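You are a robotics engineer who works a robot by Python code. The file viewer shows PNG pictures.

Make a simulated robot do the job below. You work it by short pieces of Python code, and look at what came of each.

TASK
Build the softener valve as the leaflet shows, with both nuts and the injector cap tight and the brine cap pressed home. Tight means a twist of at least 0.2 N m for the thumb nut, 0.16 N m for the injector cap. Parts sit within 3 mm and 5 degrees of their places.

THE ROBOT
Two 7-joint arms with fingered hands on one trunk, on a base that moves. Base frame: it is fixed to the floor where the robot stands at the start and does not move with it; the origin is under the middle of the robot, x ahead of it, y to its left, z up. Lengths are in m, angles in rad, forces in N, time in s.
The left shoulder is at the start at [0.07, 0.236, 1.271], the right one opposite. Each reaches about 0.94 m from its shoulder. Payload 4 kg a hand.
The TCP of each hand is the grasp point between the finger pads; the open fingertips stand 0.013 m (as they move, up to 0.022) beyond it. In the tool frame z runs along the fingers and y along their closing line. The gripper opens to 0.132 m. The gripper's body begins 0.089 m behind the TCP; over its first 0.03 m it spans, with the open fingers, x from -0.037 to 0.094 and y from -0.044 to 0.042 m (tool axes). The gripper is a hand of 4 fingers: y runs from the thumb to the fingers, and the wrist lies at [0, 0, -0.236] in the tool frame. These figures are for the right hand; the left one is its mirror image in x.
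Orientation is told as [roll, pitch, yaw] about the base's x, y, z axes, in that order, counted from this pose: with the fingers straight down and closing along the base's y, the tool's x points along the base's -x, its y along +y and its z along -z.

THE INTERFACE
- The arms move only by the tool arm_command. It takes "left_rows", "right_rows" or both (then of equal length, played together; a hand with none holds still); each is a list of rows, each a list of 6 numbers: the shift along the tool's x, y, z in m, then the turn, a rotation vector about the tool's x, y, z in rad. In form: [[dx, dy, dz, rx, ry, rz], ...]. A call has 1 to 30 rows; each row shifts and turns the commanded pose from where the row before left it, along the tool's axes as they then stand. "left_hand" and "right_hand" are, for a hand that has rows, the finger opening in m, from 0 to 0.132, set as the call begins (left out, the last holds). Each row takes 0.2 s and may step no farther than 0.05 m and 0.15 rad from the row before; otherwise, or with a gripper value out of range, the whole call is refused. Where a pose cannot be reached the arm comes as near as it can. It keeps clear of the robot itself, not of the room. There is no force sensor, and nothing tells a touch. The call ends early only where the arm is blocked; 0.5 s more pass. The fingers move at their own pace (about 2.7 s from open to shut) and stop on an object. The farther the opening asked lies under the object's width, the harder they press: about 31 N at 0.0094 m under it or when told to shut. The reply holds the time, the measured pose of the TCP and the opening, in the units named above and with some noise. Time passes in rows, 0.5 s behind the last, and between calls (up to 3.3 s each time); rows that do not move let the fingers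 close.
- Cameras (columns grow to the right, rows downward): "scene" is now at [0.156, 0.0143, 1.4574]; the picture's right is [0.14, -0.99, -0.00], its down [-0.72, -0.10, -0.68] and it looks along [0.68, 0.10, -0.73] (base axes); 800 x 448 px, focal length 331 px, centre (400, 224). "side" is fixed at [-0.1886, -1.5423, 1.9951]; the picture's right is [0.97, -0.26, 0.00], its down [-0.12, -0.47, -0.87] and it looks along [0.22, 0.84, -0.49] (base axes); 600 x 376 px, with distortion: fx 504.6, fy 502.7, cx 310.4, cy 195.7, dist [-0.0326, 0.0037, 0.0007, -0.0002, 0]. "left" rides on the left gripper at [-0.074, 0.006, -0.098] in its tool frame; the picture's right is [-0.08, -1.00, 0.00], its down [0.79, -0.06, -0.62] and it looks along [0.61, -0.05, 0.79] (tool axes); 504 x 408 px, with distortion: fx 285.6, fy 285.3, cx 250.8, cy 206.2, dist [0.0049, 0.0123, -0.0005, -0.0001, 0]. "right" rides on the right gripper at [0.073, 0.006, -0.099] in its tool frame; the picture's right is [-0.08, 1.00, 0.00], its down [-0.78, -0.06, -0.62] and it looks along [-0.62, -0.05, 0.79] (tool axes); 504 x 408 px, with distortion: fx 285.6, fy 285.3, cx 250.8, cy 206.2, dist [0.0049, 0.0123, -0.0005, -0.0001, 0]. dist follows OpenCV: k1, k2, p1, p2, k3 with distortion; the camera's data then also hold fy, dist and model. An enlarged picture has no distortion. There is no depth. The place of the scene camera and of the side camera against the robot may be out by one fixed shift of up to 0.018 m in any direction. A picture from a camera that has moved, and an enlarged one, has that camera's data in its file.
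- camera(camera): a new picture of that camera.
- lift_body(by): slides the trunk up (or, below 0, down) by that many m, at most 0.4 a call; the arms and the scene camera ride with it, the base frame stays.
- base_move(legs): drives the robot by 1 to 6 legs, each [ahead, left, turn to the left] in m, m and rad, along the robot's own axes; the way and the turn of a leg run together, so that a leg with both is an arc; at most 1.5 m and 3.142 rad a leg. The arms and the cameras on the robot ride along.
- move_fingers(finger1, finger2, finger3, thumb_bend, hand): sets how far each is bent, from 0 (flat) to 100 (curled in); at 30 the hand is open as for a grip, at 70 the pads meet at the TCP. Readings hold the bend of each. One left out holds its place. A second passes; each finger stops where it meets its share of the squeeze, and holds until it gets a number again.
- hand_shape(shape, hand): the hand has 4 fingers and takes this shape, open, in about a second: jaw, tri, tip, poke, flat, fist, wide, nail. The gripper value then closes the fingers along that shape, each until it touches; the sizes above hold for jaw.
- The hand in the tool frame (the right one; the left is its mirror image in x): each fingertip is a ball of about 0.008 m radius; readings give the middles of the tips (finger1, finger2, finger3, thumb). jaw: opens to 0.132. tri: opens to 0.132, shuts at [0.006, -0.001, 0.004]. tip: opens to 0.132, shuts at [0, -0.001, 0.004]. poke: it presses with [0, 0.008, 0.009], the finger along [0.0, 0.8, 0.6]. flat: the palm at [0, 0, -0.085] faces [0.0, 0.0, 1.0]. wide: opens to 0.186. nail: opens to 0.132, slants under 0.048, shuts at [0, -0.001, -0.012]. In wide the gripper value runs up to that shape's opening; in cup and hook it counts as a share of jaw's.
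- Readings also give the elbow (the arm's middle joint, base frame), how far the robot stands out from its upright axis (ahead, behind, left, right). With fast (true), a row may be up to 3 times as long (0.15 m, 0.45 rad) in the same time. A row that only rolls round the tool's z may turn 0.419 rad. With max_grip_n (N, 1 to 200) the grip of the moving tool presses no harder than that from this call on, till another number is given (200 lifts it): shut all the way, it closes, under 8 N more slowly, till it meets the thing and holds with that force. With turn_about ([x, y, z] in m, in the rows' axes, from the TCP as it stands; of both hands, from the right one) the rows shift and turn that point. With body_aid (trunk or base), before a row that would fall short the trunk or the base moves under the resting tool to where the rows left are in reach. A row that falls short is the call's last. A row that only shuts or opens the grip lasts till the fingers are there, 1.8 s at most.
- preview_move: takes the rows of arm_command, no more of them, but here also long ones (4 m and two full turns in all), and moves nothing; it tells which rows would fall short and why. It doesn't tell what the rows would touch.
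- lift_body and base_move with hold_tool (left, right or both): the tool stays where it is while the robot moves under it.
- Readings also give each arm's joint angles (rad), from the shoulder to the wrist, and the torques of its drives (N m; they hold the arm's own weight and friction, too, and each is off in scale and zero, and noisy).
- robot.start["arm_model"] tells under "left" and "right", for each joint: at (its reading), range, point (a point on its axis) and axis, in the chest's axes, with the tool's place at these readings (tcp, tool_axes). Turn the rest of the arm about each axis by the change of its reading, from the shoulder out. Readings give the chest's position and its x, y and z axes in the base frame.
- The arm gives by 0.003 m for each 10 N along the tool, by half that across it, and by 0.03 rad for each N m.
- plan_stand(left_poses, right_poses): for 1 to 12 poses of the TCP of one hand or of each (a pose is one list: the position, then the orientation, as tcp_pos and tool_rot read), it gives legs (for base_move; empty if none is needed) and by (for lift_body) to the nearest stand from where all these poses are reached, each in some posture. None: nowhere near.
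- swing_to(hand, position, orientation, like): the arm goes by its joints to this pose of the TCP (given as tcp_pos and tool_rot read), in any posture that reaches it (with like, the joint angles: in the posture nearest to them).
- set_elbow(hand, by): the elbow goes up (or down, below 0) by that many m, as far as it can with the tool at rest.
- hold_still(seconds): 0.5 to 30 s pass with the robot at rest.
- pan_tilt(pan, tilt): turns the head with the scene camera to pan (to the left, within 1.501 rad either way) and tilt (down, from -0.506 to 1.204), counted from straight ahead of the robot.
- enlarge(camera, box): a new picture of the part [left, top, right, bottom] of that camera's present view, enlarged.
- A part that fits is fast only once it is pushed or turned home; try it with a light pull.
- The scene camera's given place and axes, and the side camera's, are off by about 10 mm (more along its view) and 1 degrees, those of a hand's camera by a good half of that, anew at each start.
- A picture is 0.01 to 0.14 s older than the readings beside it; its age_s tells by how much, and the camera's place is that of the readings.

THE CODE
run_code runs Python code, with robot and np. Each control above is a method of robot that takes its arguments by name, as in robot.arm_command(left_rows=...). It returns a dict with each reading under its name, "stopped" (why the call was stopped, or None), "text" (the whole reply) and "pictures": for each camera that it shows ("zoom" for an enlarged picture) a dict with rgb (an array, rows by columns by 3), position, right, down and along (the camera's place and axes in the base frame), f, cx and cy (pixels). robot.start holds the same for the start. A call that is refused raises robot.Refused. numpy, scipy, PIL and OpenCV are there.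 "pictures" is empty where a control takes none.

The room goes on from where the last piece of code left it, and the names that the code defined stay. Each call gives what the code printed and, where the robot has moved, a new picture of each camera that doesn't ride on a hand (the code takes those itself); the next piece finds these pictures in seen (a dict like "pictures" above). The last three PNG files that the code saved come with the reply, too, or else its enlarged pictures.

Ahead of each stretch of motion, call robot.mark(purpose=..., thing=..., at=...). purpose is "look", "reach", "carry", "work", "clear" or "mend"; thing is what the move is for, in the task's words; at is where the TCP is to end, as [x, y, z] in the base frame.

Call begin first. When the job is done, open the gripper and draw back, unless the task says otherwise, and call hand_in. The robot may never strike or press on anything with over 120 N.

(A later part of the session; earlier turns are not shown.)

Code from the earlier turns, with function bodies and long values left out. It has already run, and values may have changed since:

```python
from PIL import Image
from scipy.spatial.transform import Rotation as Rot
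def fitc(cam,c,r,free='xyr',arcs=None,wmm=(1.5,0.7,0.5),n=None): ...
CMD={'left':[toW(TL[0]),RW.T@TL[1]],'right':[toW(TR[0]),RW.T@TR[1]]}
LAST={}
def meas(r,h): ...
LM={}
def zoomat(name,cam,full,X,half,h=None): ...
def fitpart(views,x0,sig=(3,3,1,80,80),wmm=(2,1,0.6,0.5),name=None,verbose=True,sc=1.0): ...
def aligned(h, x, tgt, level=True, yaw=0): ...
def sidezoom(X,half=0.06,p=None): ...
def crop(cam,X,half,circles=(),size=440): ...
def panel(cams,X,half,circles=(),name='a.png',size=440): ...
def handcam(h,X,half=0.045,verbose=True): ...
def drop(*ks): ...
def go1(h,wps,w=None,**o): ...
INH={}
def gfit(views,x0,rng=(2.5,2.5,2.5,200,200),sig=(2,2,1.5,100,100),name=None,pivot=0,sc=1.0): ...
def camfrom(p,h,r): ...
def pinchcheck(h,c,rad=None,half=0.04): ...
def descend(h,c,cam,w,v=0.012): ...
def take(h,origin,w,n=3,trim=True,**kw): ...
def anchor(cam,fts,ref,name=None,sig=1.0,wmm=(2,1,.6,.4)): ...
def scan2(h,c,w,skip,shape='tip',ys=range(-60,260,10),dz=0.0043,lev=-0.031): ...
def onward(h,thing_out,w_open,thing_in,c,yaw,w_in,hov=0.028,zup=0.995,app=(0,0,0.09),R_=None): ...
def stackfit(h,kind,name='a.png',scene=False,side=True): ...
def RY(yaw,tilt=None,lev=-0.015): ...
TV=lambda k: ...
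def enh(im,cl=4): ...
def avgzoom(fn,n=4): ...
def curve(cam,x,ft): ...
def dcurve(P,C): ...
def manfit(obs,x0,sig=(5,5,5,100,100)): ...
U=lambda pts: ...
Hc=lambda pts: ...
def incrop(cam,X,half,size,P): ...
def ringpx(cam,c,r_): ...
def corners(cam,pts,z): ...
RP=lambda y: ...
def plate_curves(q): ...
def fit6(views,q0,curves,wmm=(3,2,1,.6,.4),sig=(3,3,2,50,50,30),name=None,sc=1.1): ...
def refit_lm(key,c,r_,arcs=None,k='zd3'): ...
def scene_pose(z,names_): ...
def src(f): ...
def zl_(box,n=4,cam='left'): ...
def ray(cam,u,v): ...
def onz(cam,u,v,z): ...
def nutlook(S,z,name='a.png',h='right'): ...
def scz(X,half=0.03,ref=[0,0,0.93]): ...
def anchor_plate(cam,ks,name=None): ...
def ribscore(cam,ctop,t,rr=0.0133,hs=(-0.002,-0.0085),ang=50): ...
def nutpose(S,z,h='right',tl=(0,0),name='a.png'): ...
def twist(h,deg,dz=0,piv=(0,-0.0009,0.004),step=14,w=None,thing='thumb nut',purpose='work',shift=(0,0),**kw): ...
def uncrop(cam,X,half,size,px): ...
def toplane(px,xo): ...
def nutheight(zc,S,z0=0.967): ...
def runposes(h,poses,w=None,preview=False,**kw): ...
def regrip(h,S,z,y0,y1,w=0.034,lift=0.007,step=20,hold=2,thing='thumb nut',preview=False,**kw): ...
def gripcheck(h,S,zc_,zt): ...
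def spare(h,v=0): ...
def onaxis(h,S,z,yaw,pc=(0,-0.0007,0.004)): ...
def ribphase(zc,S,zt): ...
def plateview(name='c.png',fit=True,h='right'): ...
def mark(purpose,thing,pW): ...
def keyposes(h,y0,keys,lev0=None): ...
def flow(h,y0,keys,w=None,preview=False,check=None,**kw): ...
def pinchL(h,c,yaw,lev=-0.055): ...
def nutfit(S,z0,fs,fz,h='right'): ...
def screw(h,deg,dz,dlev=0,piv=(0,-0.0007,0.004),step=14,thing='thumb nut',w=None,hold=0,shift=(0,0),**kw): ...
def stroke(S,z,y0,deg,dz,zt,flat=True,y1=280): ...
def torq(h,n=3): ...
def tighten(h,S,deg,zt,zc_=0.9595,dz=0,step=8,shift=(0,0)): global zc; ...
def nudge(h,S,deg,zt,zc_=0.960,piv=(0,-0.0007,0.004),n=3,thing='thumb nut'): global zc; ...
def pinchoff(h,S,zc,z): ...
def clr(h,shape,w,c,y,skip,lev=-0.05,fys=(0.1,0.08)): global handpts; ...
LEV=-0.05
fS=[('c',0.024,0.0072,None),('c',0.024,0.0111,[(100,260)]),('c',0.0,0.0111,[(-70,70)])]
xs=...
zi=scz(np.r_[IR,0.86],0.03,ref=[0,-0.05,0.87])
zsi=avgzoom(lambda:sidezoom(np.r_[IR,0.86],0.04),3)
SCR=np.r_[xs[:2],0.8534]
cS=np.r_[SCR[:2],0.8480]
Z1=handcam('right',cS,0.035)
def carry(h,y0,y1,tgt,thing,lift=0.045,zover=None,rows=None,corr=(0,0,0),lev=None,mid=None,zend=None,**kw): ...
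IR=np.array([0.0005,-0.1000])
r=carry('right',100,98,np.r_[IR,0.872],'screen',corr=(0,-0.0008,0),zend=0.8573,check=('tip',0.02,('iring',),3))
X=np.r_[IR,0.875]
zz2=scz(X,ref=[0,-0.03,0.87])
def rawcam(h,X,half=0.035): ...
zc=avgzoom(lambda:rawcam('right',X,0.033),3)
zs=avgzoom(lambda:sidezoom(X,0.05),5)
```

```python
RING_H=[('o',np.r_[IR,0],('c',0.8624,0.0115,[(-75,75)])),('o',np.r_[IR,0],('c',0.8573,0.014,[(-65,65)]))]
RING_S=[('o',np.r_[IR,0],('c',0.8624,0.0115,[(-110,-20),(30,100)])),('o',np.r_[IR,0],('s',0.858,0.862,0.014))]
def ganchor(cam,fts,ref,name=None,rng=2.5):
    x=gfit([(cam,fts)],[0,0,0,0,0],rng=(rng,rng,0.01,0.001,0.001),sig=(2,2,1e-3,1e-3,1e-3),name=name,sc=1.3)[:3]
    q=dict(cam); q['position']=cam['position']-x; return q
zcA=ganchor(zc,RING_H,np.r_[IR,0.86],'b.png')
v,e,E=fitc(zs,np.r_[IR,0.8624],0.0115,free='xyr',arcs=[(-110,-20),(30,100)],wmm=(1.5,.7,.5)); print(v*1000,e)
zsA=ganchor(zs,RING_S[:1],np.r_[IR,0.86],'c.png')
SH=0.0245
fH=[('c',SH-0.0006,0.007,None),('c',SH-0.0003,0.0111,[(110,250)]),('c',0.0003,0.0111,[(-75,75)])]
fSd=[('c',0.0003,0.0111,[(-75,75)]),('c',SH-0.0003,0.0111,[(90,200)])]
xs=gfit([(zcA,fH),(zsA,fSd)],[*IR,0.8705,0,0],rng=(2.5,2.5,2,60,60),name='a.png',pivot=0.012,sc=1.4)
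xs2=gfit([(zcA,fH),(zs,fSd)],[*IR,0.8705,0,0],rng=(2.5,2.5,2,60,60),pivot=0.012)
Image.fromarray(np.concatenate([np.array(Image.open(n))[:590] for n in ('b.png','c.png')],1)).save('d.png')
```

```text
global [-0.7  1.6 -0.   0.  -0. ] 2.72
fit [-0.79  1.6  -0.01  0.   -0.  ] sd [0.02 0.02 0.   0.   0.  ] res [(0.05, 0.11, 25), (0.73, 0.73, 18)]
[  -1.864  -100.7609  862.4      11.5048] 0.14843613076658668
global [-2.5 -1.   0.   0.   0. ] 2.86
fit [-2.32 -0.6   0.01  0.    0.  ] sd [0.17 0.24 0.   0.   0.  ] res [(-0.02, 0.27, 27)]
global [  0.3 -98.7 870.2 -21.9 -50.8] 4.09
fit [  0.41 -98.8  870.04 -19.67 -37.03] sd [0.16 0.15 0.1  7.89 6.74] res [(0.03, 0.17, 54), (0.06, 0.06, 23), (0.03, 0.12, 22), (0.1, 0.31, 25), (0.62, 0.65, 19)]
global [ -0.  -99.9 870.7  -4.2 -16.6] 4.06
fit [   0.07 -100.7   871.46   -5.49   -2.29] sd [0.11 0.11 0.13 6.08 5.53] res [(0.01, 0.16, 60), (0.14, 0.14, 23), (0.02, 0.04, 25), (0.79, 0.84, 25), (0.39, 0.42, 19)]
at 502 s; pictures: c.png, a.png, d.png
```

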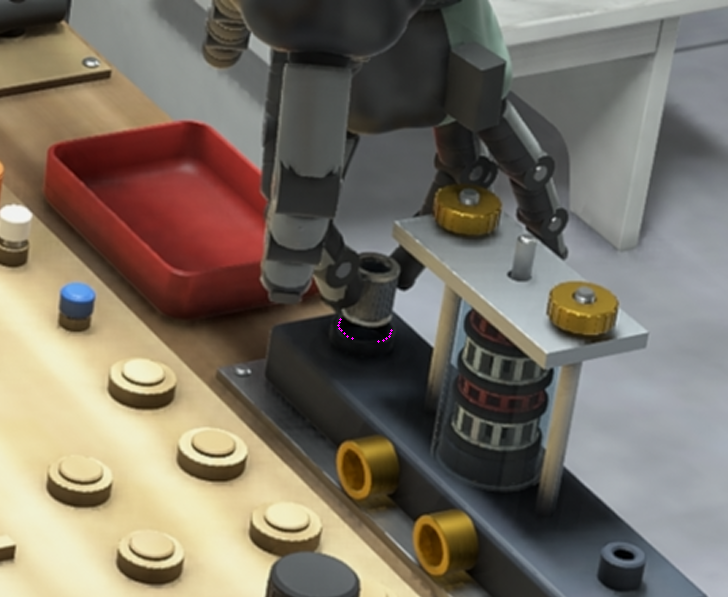

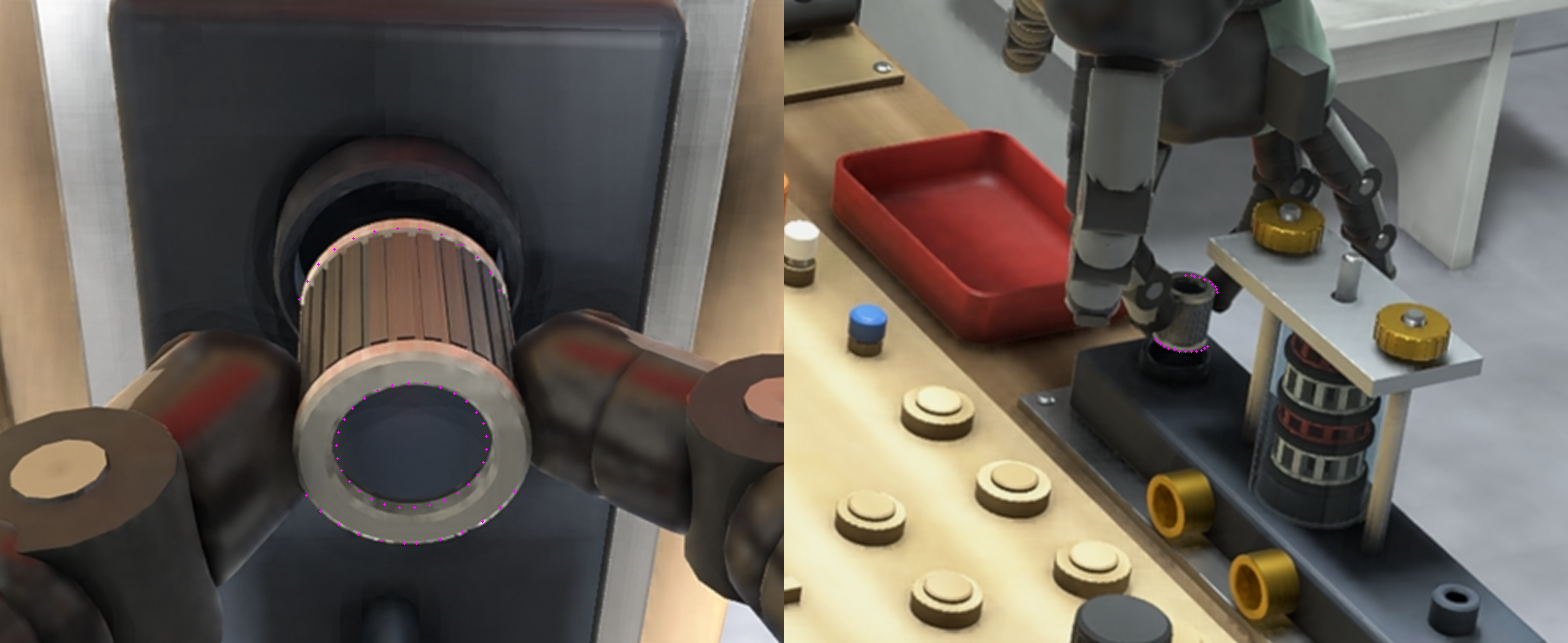

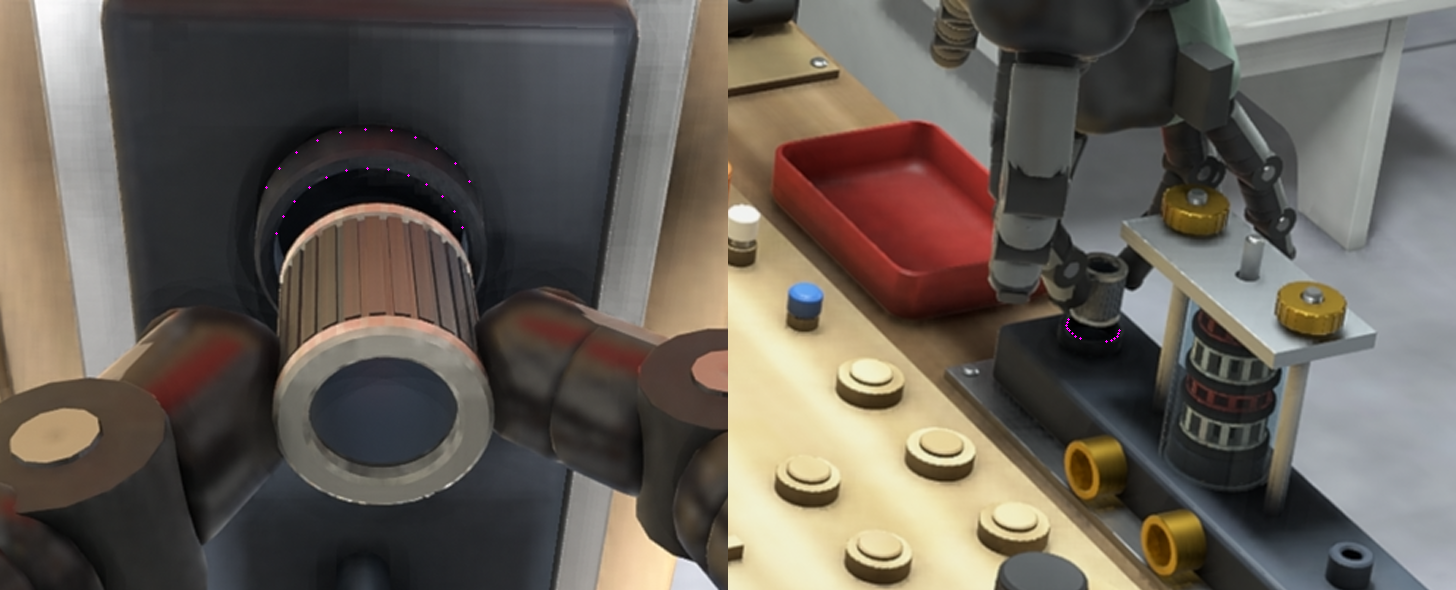

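View /workdir/runs/start0/a.png

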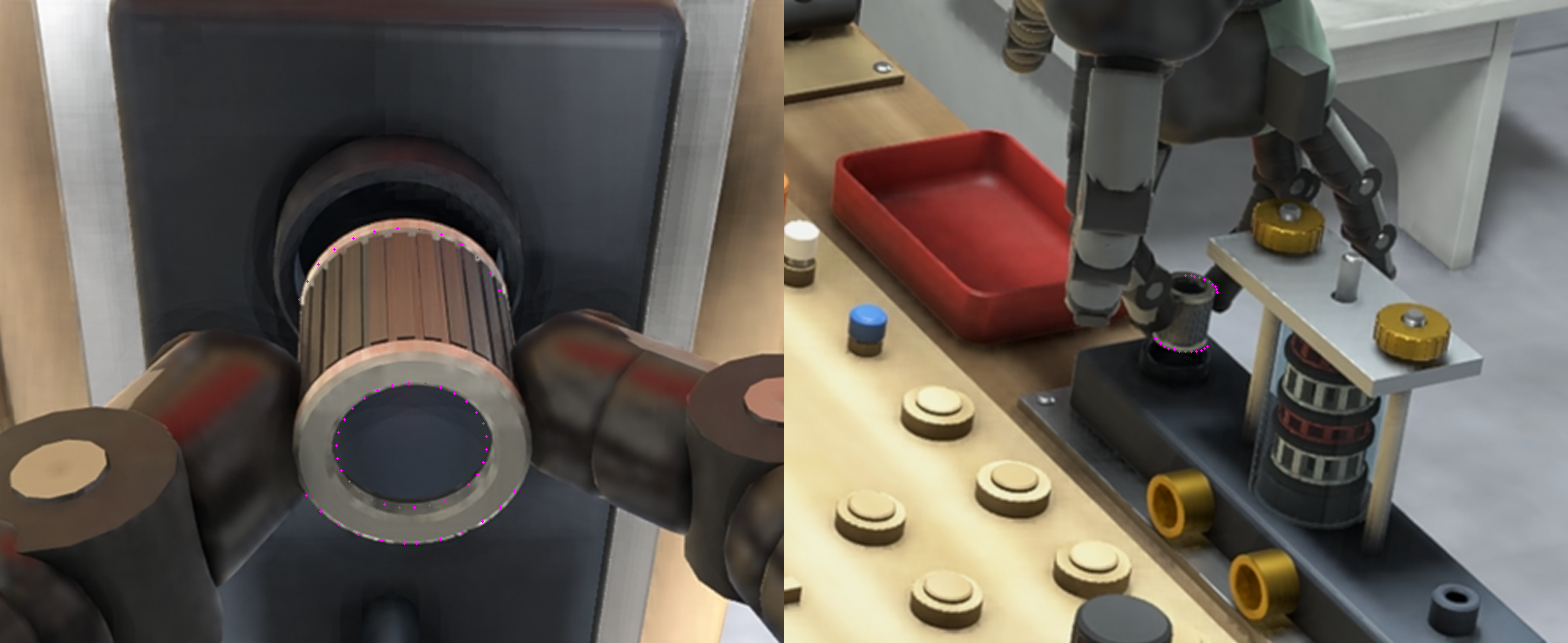

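```python
p,R=CMD['right']
r=runposes('right',[(p+np.array([0.0002,-0.0002,0])+np.array([0,0,-0.0105])*s,R) for s in (0.2,0.45,0.7,0.88,1)])
def look(X,circles,half=0.03,h='right',name='a.png',size=700):
    zc=avgzoom(lambda:rawcam(h,X,half*1.1),2); zs=avgzoom(lambda:sidezoom(X,0.05),4)
    Image.fromarray(np.concatenate([crop(dict(zc,rgb=enh(zc['rgb'])),X,half,[],size),crop(dict(zs,rgb=enh(zs['rgb'])),X,half,circles,size)],1)).save(name); return zc,zs
zc,zs=look(np.r_[IR,0.87],[([*IR,0.8603+SH],0.0111),([*IR,0.863],0.014)])
```

```text
t503.6 right W [ -1.6 -99.7 885.8] yaw 97.5 err [-2.7 -1.1  3.6] [-1.  2. -8.] w 18.3 q [ 1.74  0.38 -2.    2.16 -1.18 -0.02  0.08] zc 1.2664
   [26.0, 66.0, 26.0, 65.0] [[23.8, 78.0, 3.4], [-0.7, 15.2, 4.3], [-22.4, 78.2, 3.4], [-0.2, -17.8, 3.0]] [14.86, 0.76, 6.74, 1.31, 0.18, 0.23, 0.21]
at 504 s; pictures: scene, side, a.png
```

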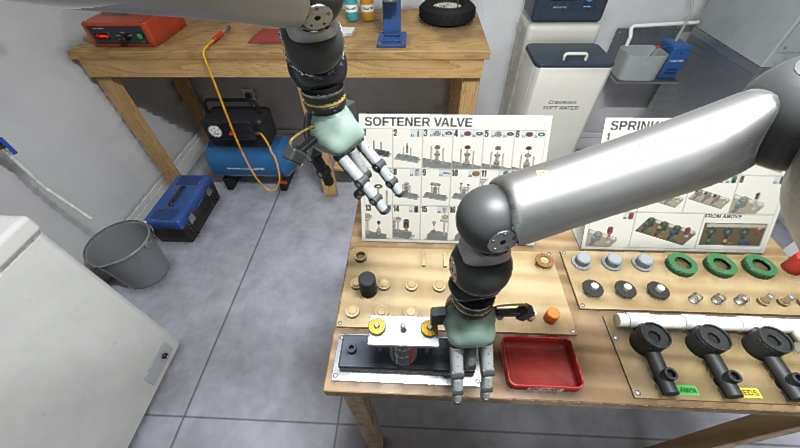

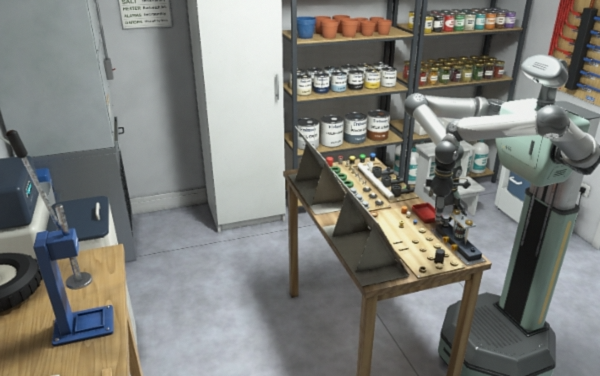

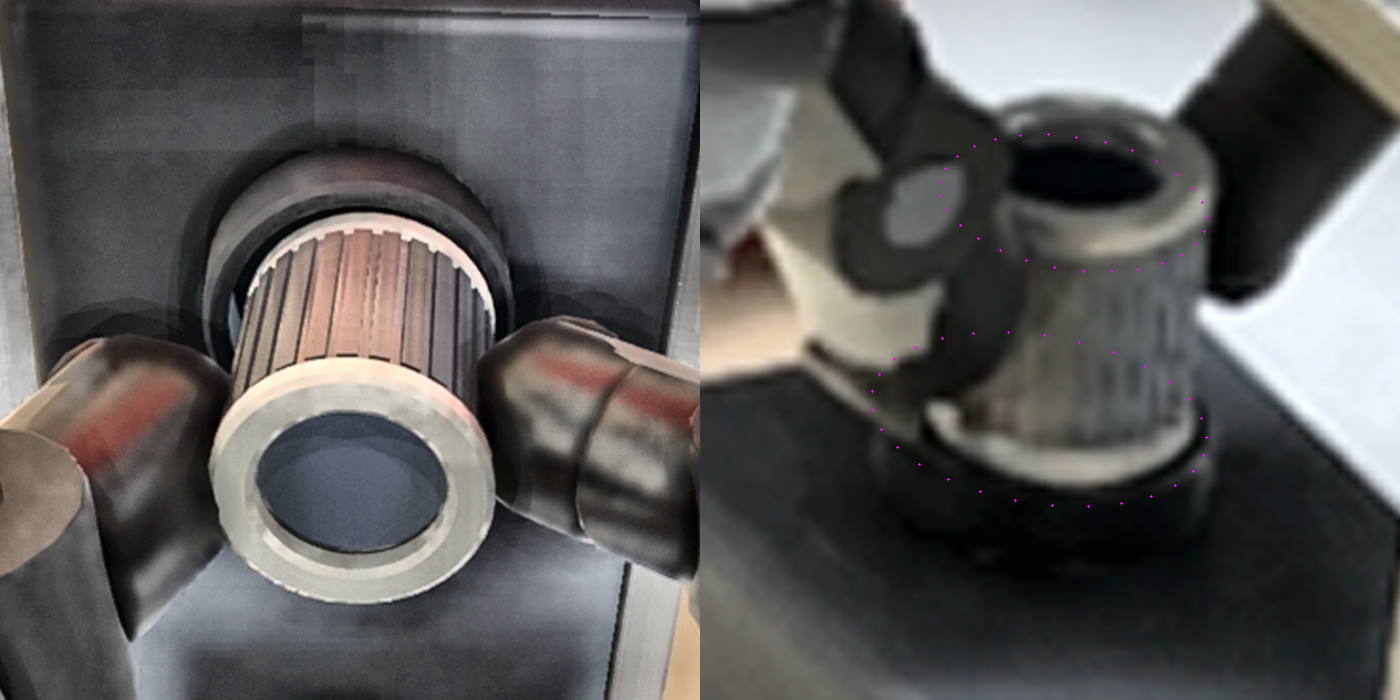

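```python
RING_H=[('o',np.r_[IR,0],('c',0.863,0.0136,[(-95,95)])),('o',np.r_[IR,0],('c',0.8573,0.014,[(-65,65)]))]
RING_H=[('o',np.r_[IR,0],('c',0.8624,0.0115,[(-70,10)])),('o',np.r_[IR,0],('c',0.8573,0.0133,[(-65,65)])),('o',np.r_[IR,0],('s',0.858,0.8622,0.0137))]
zcA=ganchor(zc,RING_H,np.r_[IR,0.86],'b.png')
zsA=dict(zs); zsA['position']=zs['position']+[0.0011,0.0002,0]
xs=gfit([(zcA,fH),(zsA,fSd)],[*IR,0.863,0.05,0],rng=(2.5,2.5,1.5,100,100),name='a.png',pivot=0.012,sc=1.4)
Image.fromarray(np.concatenate([np.array(Image.open(n))[:590] for n in ('b.png','a.png')],1)).save('d.png')
```

```text
global [-1.5  2.2  0.  -0.  -0. ] 2.98
fit [-1.52  2.35  0.01 -0.   -0.  ] sd [0.02 0.02 0.   0.   0.  ] res [(0.01, 0.12, 13), (0.1, 0.2, 28)]
global [  0.4 -99.2 863.6  64.4 -59.1] 3.92
fit [  0.2  -99.64 864.12  78.79 -54.95] sd [0.14 0.11 0.1  7.25 5.83] res [(0.03, 0.15, 45), (0.01, 0.03, 23), (0.0, 0.06, 24), (0.73, 0.73, 25), (0.3, 0.3, 18)]
at 504 s; pictures: b.png, a.png
```

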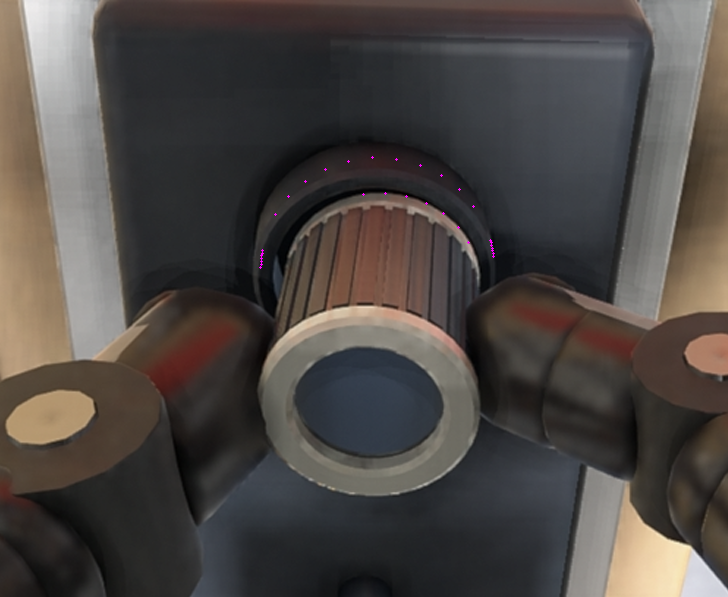

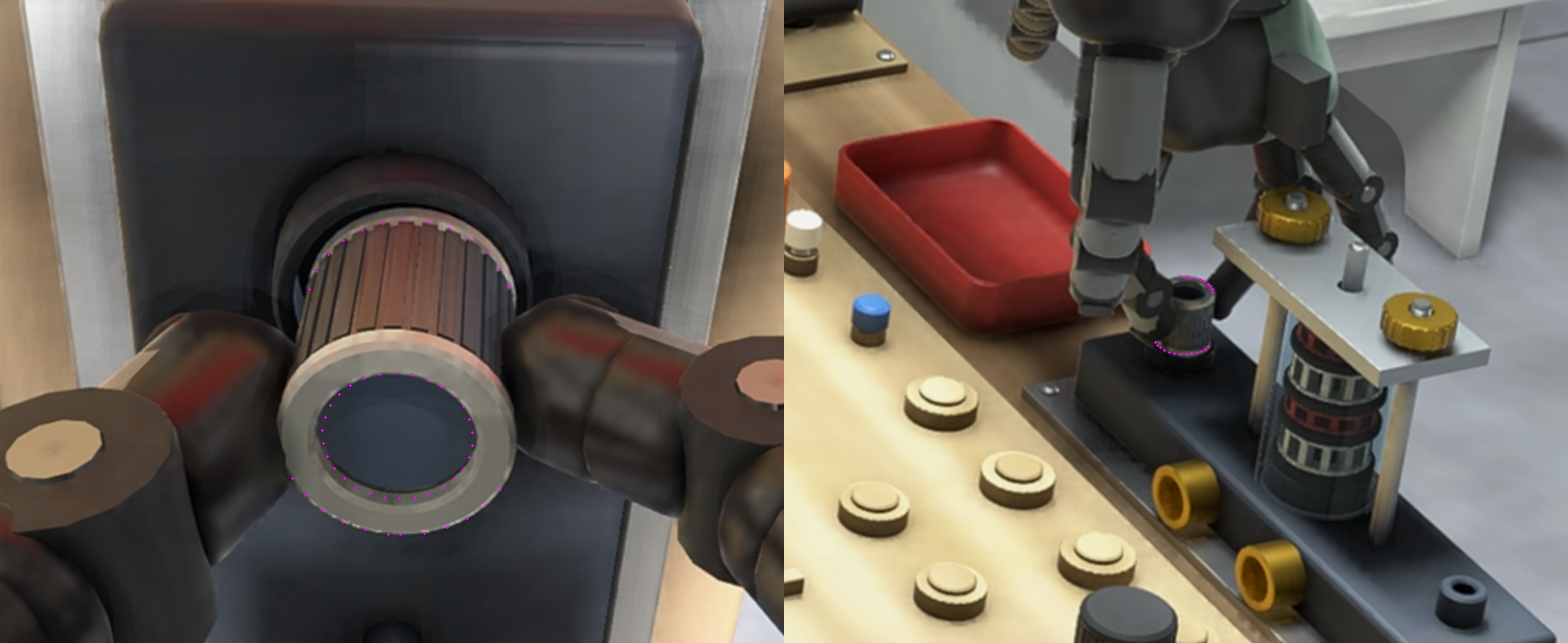

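```python
Xc=np.r_[IR,0.87]
U=lambda cam,P:np.array([uncrop(cam,Xc,0.03,700,p_) for p_ in P])
for rr in (0.0138,0.0142):
    xr=manfit([(zc,('c',0.0051,0.0115),U(zc,[(355,203),(300,215),(255,250),(232,295)])),(zc,('c',0.0,rr),U(zc,[(360,149),(290,166),(235,210),(430,165),(485,210)])),(zc,('c',0.004,rr),U(zc,[(204,300),(514,300)]))],[*IR,0.8573,0,0],sig=(5,5,1e-3,1e-3,1e-3))
zcA=dict(zc); zcA['position']=zc['position']-np.r_[xr[:2]-IR,0]
for z0 in (0.8625,0.8635):
    xs=gfit([(zcA,fH[1:]+[('s',0.003,0.02,0.0105)])],[*IR,z0,0.05,0],rng=(2.5,2.5,0.01,100,100),sig=(2,2,1e-3,100,100),name='a.png',pivot=0.012,sc=1.6)
Z1r=Z1
x1=gfit([(Z1,fH[1:]+[('s',0.003,0.02,0.0105)])],[*SCR[:2],0.8294,0,0],rng=(2.5,2.5,0.01,100,100),sig=(2,2,1e-3,100,100),pivot=0.012)
```

```text
manfit [ -0.6 -98.7 857.3   0.    0. ] [[-0.1, -0.0, -0.0, 0.2], [0.1, -0.1, -0.1, 0.1, 0.0], [0.2, 0.1]]
manfit [ -0.5 -98.4 857.3   0.   -0. ] [[0.1, 0.2, 0.1, 0.1], [0.0, -0.2, -0.4, 0.0, -0.1], [-0.2, -0.1]]
global [ -0.1 -98.2 862.5  81.7 -10.5] 3.72
fit [ -0.09 -98.28 862.5   65.65  -6.07] sd [ 0.13  0.15  0.    9.69 12.4 ] res [(0.01, 0.02, 23), (0.01, 0.11, 24), (0.04, 0.15, 21)]
global [  -0.4 -100.6  863.5   84.5   93.2] 3.79
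fit [  -0.51 -100.93  863.49   96.95  116.06] sd [ 0.12  0.2   0.   11.25 21.88] res [(0.05, 0.13, 23), (0.02, 0.07, 25), (-0.02, 0.14, 21)]
global [ 209.6 -267.   829.4  -12.    34.5] 3.78
fit [ 209.45 -267.01  829.41   -4.65   28.74] sd [ 0.14  0.14  0.   10.2  13.43] res [(0.02, 0.1, 23), (0.01, 0.06, 25), (0.21, 0.21, 25)]
at 504 s; pictures: a.png
```

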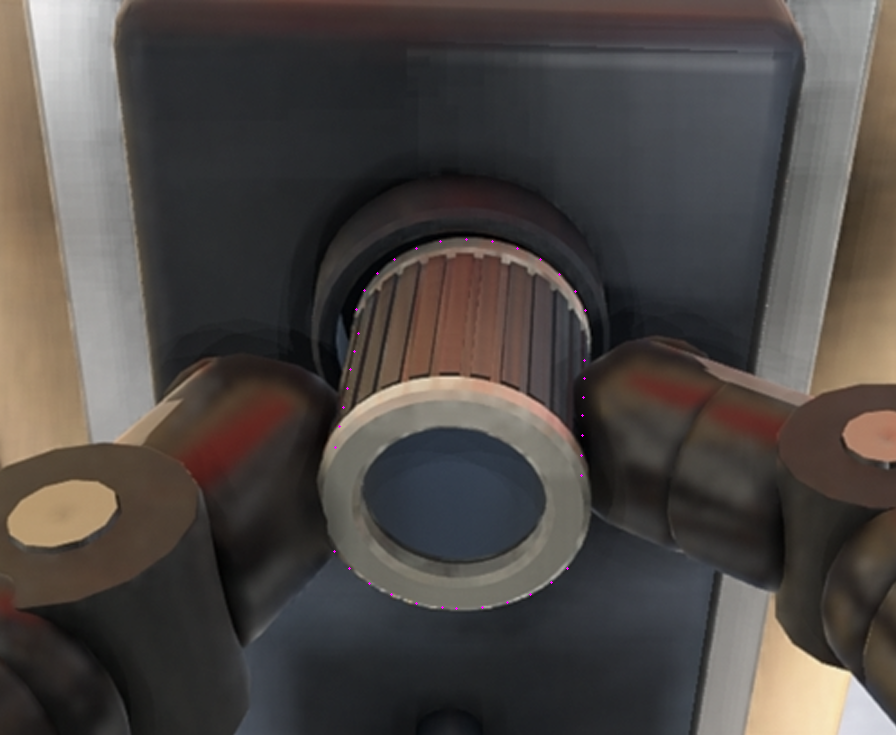

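View /workdir/runs/start0/a.png

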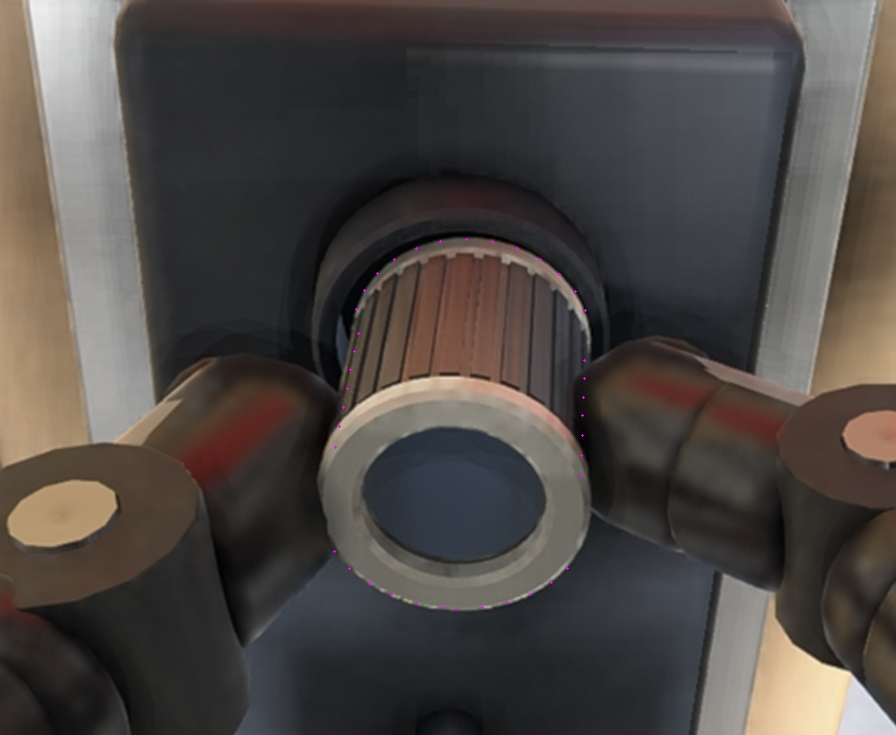

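```python
zc,zs=look(np.r_[IR,0.87],[(np.r_[IR,0.863],0.0139)])
print(meas(LAST,'right'), LAST['right_fingertips'], LAST['right_joint torques'])
zz=scz(np.r_[IR,0.87],0.035)
Image.fromarray(crop(dict(zz,rgb=enh(zz['rgb'])),np.r_[IR,0.87],0.03,[],700)).save('b.png')
```

```text
(array([-0.0016, -0.0997,  0.8858]), array([[ 0.1312, -0.99  , -0.0514],
       [-0.9914, -0.131 , -0.0078],
       [ 0.001 ,  0.052 , -0.9986]])) [[0.0238, 0.078, 0.0034], [-0.0007, 0.0152, 0.0043], [-0.0224, 0.0782, 0.0034], [-0.0002, -0.0178, 0.003]] [14.86, 0.76, 6.74, 1.31, 0.18, 0.23, 0.21]
scene d [-0.04 -0.4   0.48  0.18 -0.1   0.03] 4 1.03
at 504 s; pictures: a.png, b.png
```

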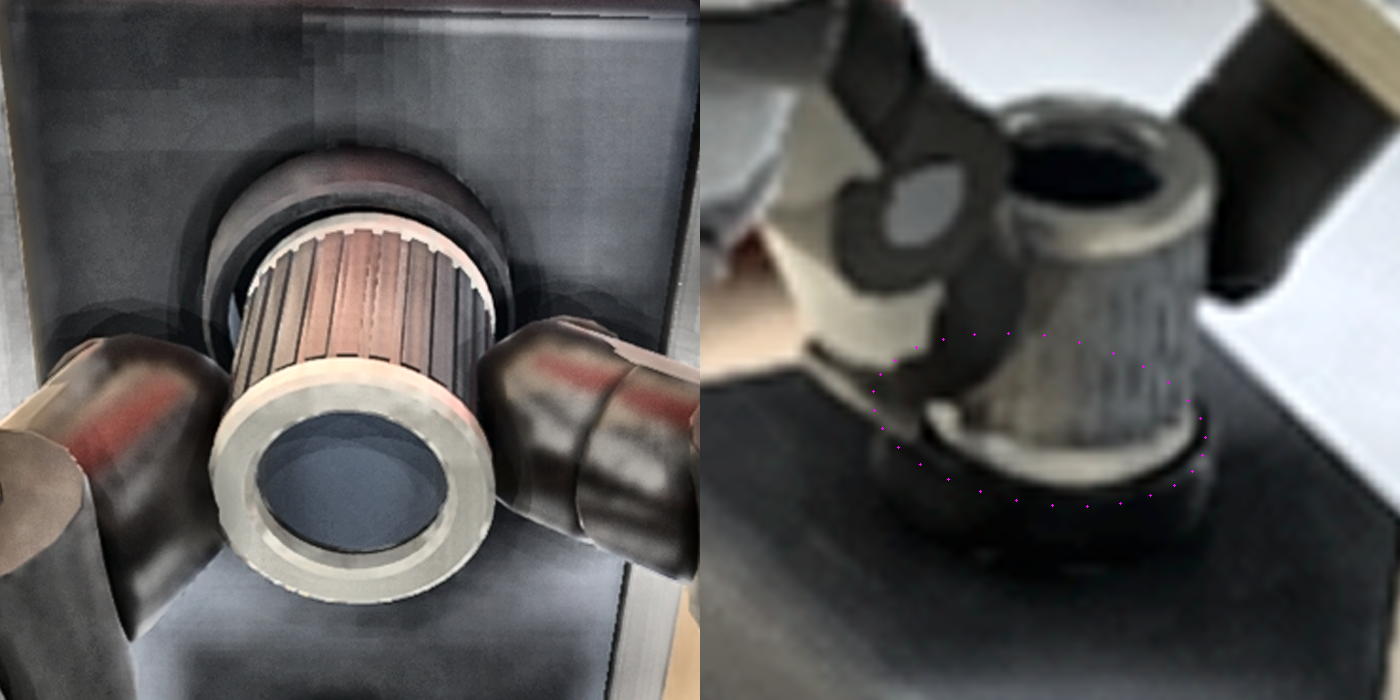

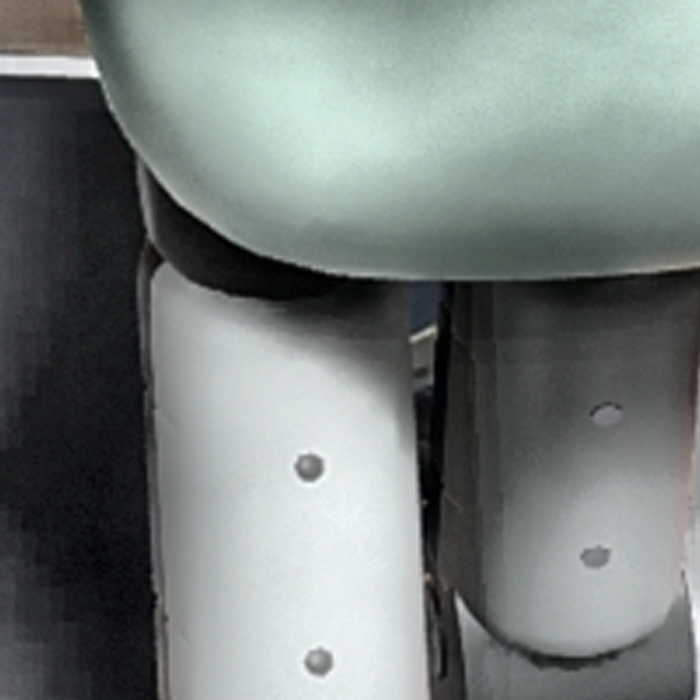

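```python
p,R=CMD['right']
foot=p+R@INH['right']; print('cmd foot',foot)
Rc=Rot.from_rotvec([0,-0.04,0]).as_matrix()
pe=foot+[0.0008,0,0.0044]+Rc@(p-foot); Re=Rc@R
mark('mend','mesh screen',pe)
r=go1('right',[(pe,Re)],v=0.006)
print(r['right_fingertips'],r['right_joint torques'])
zc,zs=look(np.r_[IR,0.87],[(np.r_[IR,0.863],0.0139)])
```

```text
cmd foot [ 0.0007 -0.101   0.8615]
t504.3 right W [ -3.  -98.8 888.7] yaw 97.6 err [-4.  -0.2  2.1] [ 1. -3. -7.] w 18.0 q [ 1.75  0.37 -2.    2.2  -1.19 -0.07  0.12] zc 1.2664
[[0.0229, 0.0783, 0.0038], [-0.0007, 0.0152, 0.0043], [-0.0224, 0.0782, 0.0034], [-0.0002, -0.0178, 0.003]] [16.65, 1.32, 7.66, 1.17, -0.28, 0.02, 0.24]
at 504 s; pictures: scene, side, a.png
```

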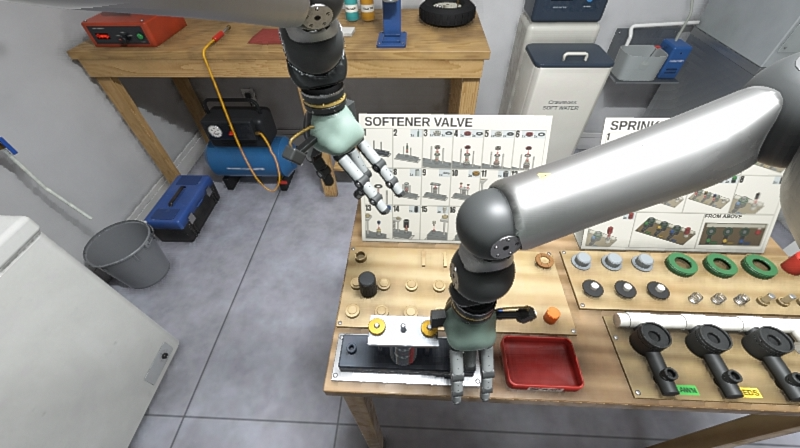

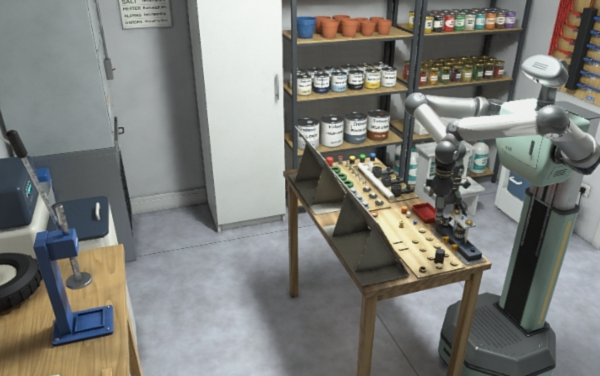

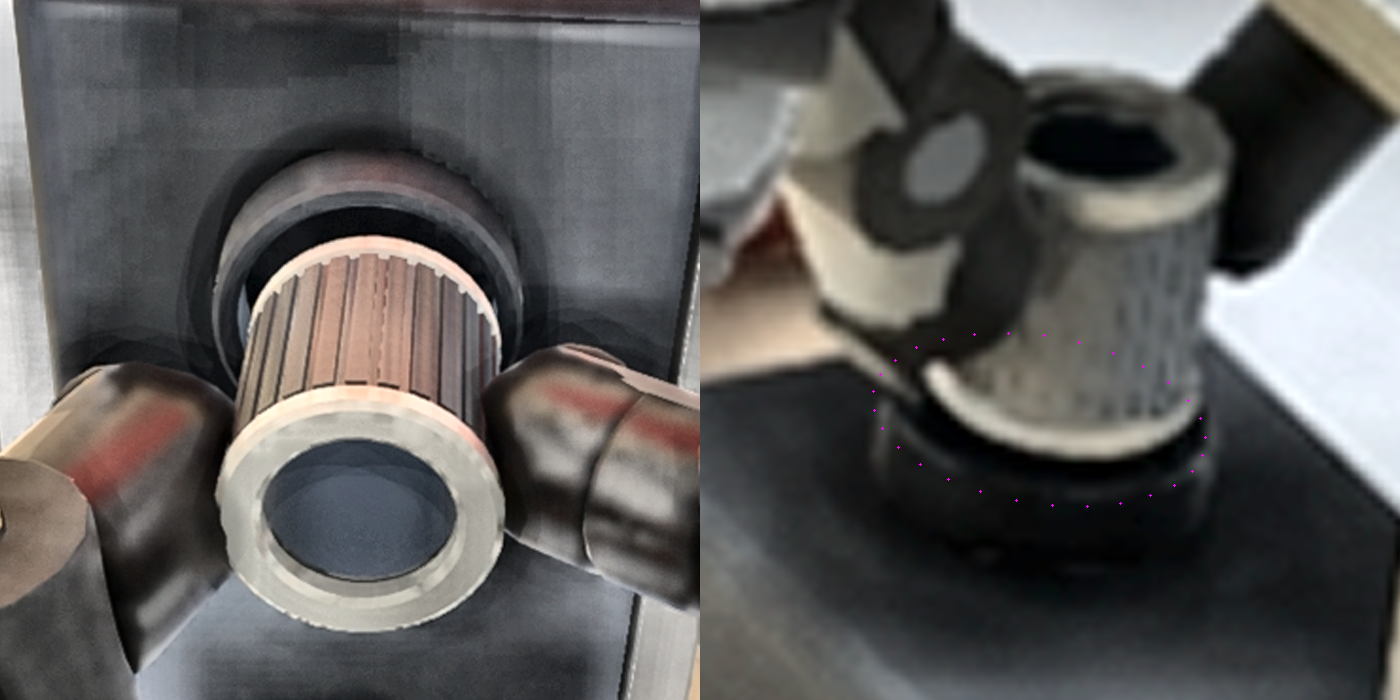

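```python
r=robot.camera(camera='right'); print([k for k in r.keys()])
if 'right_tcp_pos' in r: print(meas(r,'right'))
X0=np.r_[IR,0.87]
zc=avgzoom(lambda:rawcam('right',X0,0.026),3)
im=crop(dict(zc,rgb=enh(zc['rgb'])),X0,0.022,[],1100); Image.fromarray(im).save('a.png')
zs=avgzoom(lambda:sidezoom(X0,0.05),6)
im=crop(dict(zs,rgb=enh(zs['rgb'])),X0,0.024,[],1000); Image.fromarray(im).save('b.png')
print(zc['position'],zs['position'])
```

```text
['stopped', 'text', 'taken', 'pictures']
[-0.0018 -0.1741  0.9929] [1.1246 1.3995 1.9904]
at 504 s; pictures: a.png, b.png
```

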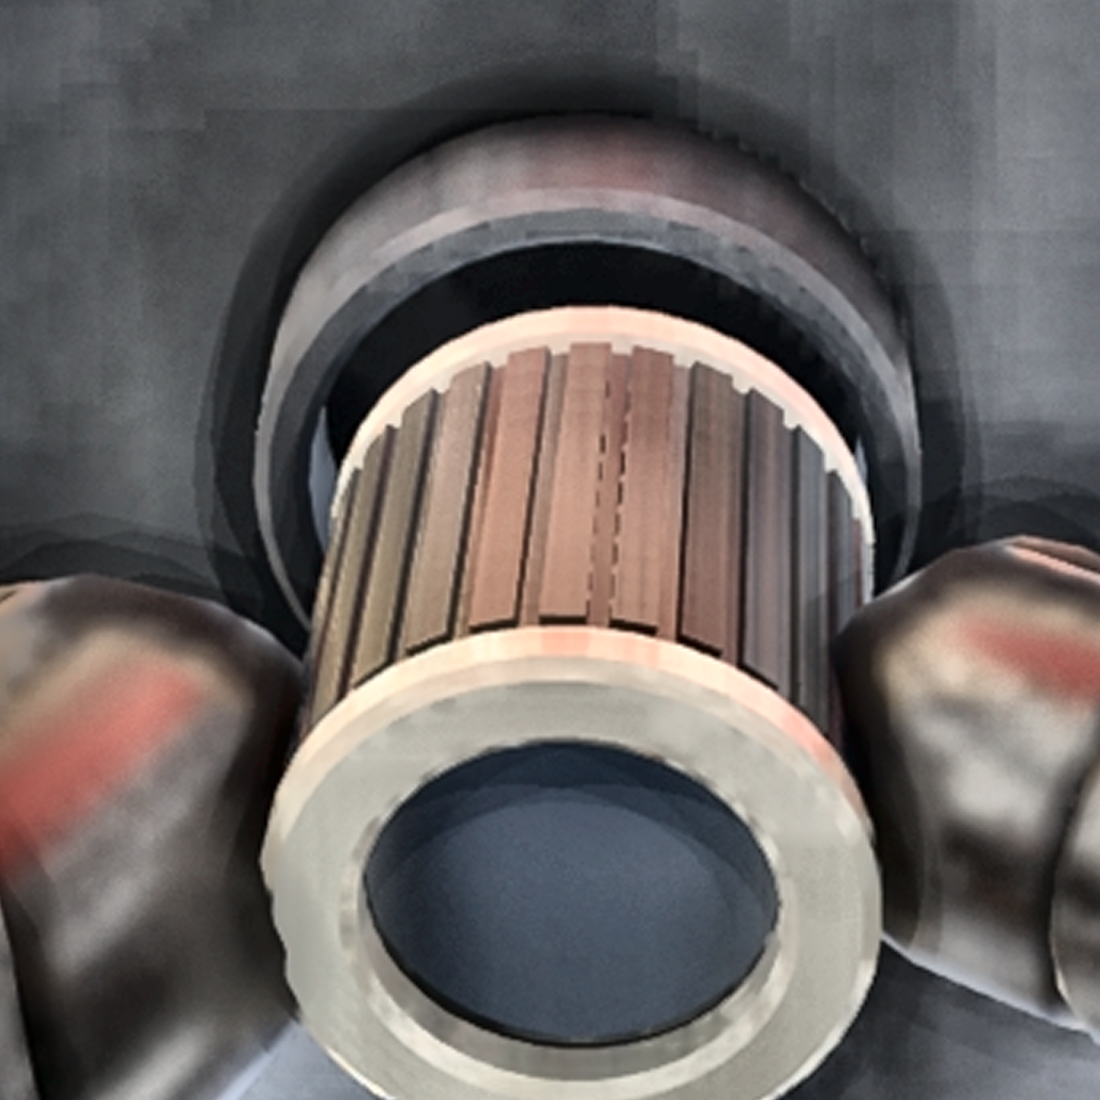

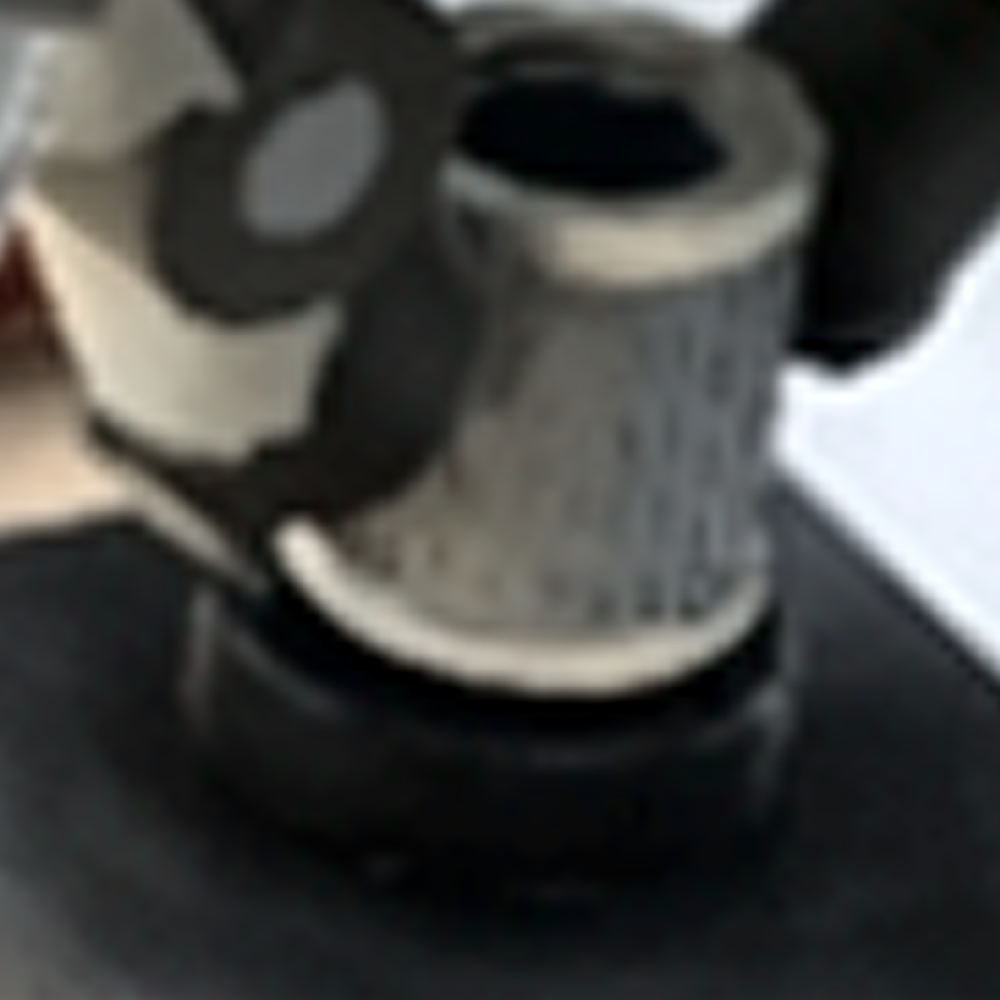

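```python
U=lambda P:uncrop(zc,X0,0.022,1100,P); V=lambda P:uncrop(zs,X0,0.024,1000,P)
xr=manfit([(zc,('c',0,0.0115,None),U([(600,240),(500,251),(420,290),(350,360),(325,405),(700,258),(780,315),(840,390),(858,440),(310,480),(318,540)])),
 (zc,('c',-0.0057,0.0139,None),U([(600,113),(500,125),(400,180),(310,260),(700,125),(800,182),(880,275)])),
 (zc,('c',-0.0006,0.0139,None),U([(257,460),(919,490)]))],[*IR,0.863,0,0],sig=(5,5,0.01,0.01,0.01))
za=dict(zc); za['position']=zc['position']-(xr[:3]-np.r_[IR,0.863])
xs=manfit([(zs,('c',-0.0004,0.0136,None),V([(210,605),(300,690),(500,755),(650,755),(770,695)])),(zs,('c',-0.003,0.0139,None),V([(185,690),(800,680)]))],[*IR,0.863,0,0],sig=(5,5,0.01,0.01,0.01))
zb=dict(zs); zb['position']=zs['position']-(xs[:3]-np.r_[IR,0.863])
oH=[(za,('c',0.0003,0.0111,None),U([(600,306),(500,322),(420,368),(360,435),(340,472),(700,320),(780,372),(840,445),(870,515)])),
 (za,('c',0.0239,0.007,None),U([(560,741),(470,760),(400,812),(365,885),(400,972),(480,1030),(580,1047),(680,1026),(750,975),(780,905),(740,820),(660,762)]))]
oS=[(zb,('c',0.0003,0.0111,None),V([(275,550),(330,615),(420,665),(560,697),(680,680),(750,625),(772,570)])),
 (zb,('c',0.0239,0.007,None),V([(460,125),(520,175),(620,192),(700,178),(730,150),(680,100),(560,75)]))]
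x=manfit(oH+oS,[*IR,0.866,0,0])
x1=manfit(oH,[*IR,0.866,0,0],sig=(5,5,1,100,100))
x2=manfit(oS,[*IR,0.866,0,0],sig=(5,5,1,100,100))
```

```text
manfit [ -1.  -98.8 863.   -0.    0. ] [[-0.1, -0.1, -0.2, -0.2, -0.0, 0.0, -0.2, -0.1, -0.1, 0.1, 0.2], [0.3, 0.2, -0.3, -0.0, 0.5, 0.3, 0.1], [-0.0, -0.1]]
manfit [  -1.4 -101.4  863.     0.    -0. ] [[0.2, -0.2, -0.1, 0.0, 0.0], [1.5, 0.7]]
manfit [ -0.  -98.8 865.6  25.8  18.3] [[0.2, 0.1, -0.1, -0.1, 0.0, 0.4, 0.1, -0.0, 0.2], [-0.1, -0.0, 0.1, 0.5, 0.3, 0.2, 0.0, 0.1, 0.4, 0.6, 0.1, -0.1], [0.9, 0.2, 0.2, 0.3, 0.2, -0.2, 0.3], [-0.9, -1.7, -1.9, -1.6, -0.3, -0.1, -0.2]]
manfit [ -0.1 -99.4 866.6  29.3  15.6] [[0.1, 0.0, -0.2, -0.1, 0.0, 0.3, -0.1, -0.2, -0.0], [-0.0, -0.0, 0.1, 0.5, 0.2, 0.0, -0.2, -0.1, 0.2, 0.5, 0.1, -0.1]]
manfit [   1.8  -97.   866.   -64.9 -110.7] [[0.3, 0.0, 0.5, 0.9, 0.5, -0.1, 1.4], [-1.1, -0.2, -0.1, -0.2, -0.1, 0.1, -0.1]]
at 504 s; pictures: none, as the robot has not moved
```

```python
x=np.array([-0.0001,-0.0993,0.8665,0.028,0.012])
a=aligned('right',x,[IR[0]+0.0002,IR[1],0.8625])
mark('carry','mesh screen',a[0]-[0,0,0.005])
a0=aligned('right',x,[IR[0]+0.0002,IR[1],0.8655])
r=go1('right',[(*a0,0.0003),a],v=0.005)
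print(r['right_fingertips'],r['right_joint torques'])
zc,zs=look(np.r_[IR,0.87],[(np.r_[IR,0.863],0.0139)])
```

```text
t505.4 right W [  -0.5 -101.   883.9] yaw 97.5 err [-1.8 -1.4  1.3] [-3.  1. -9.] w 17.9 q [ 1.74  0.38 -2.01  2.21 -1.18 -0.11  0.12] zc 1.2664
[[0.0236, 0.0773, 0.0036], [-0.0007, 0.0152, 0.0043], [-0.0224, 0.0782, 0.0034], [-0.0002, -0.0178, 0.003]] [16.58, 1.54, 7.64, 0.05, -0.22, -0.18, 0.15]
at 505 s; pictures: scene, side, a.png
```

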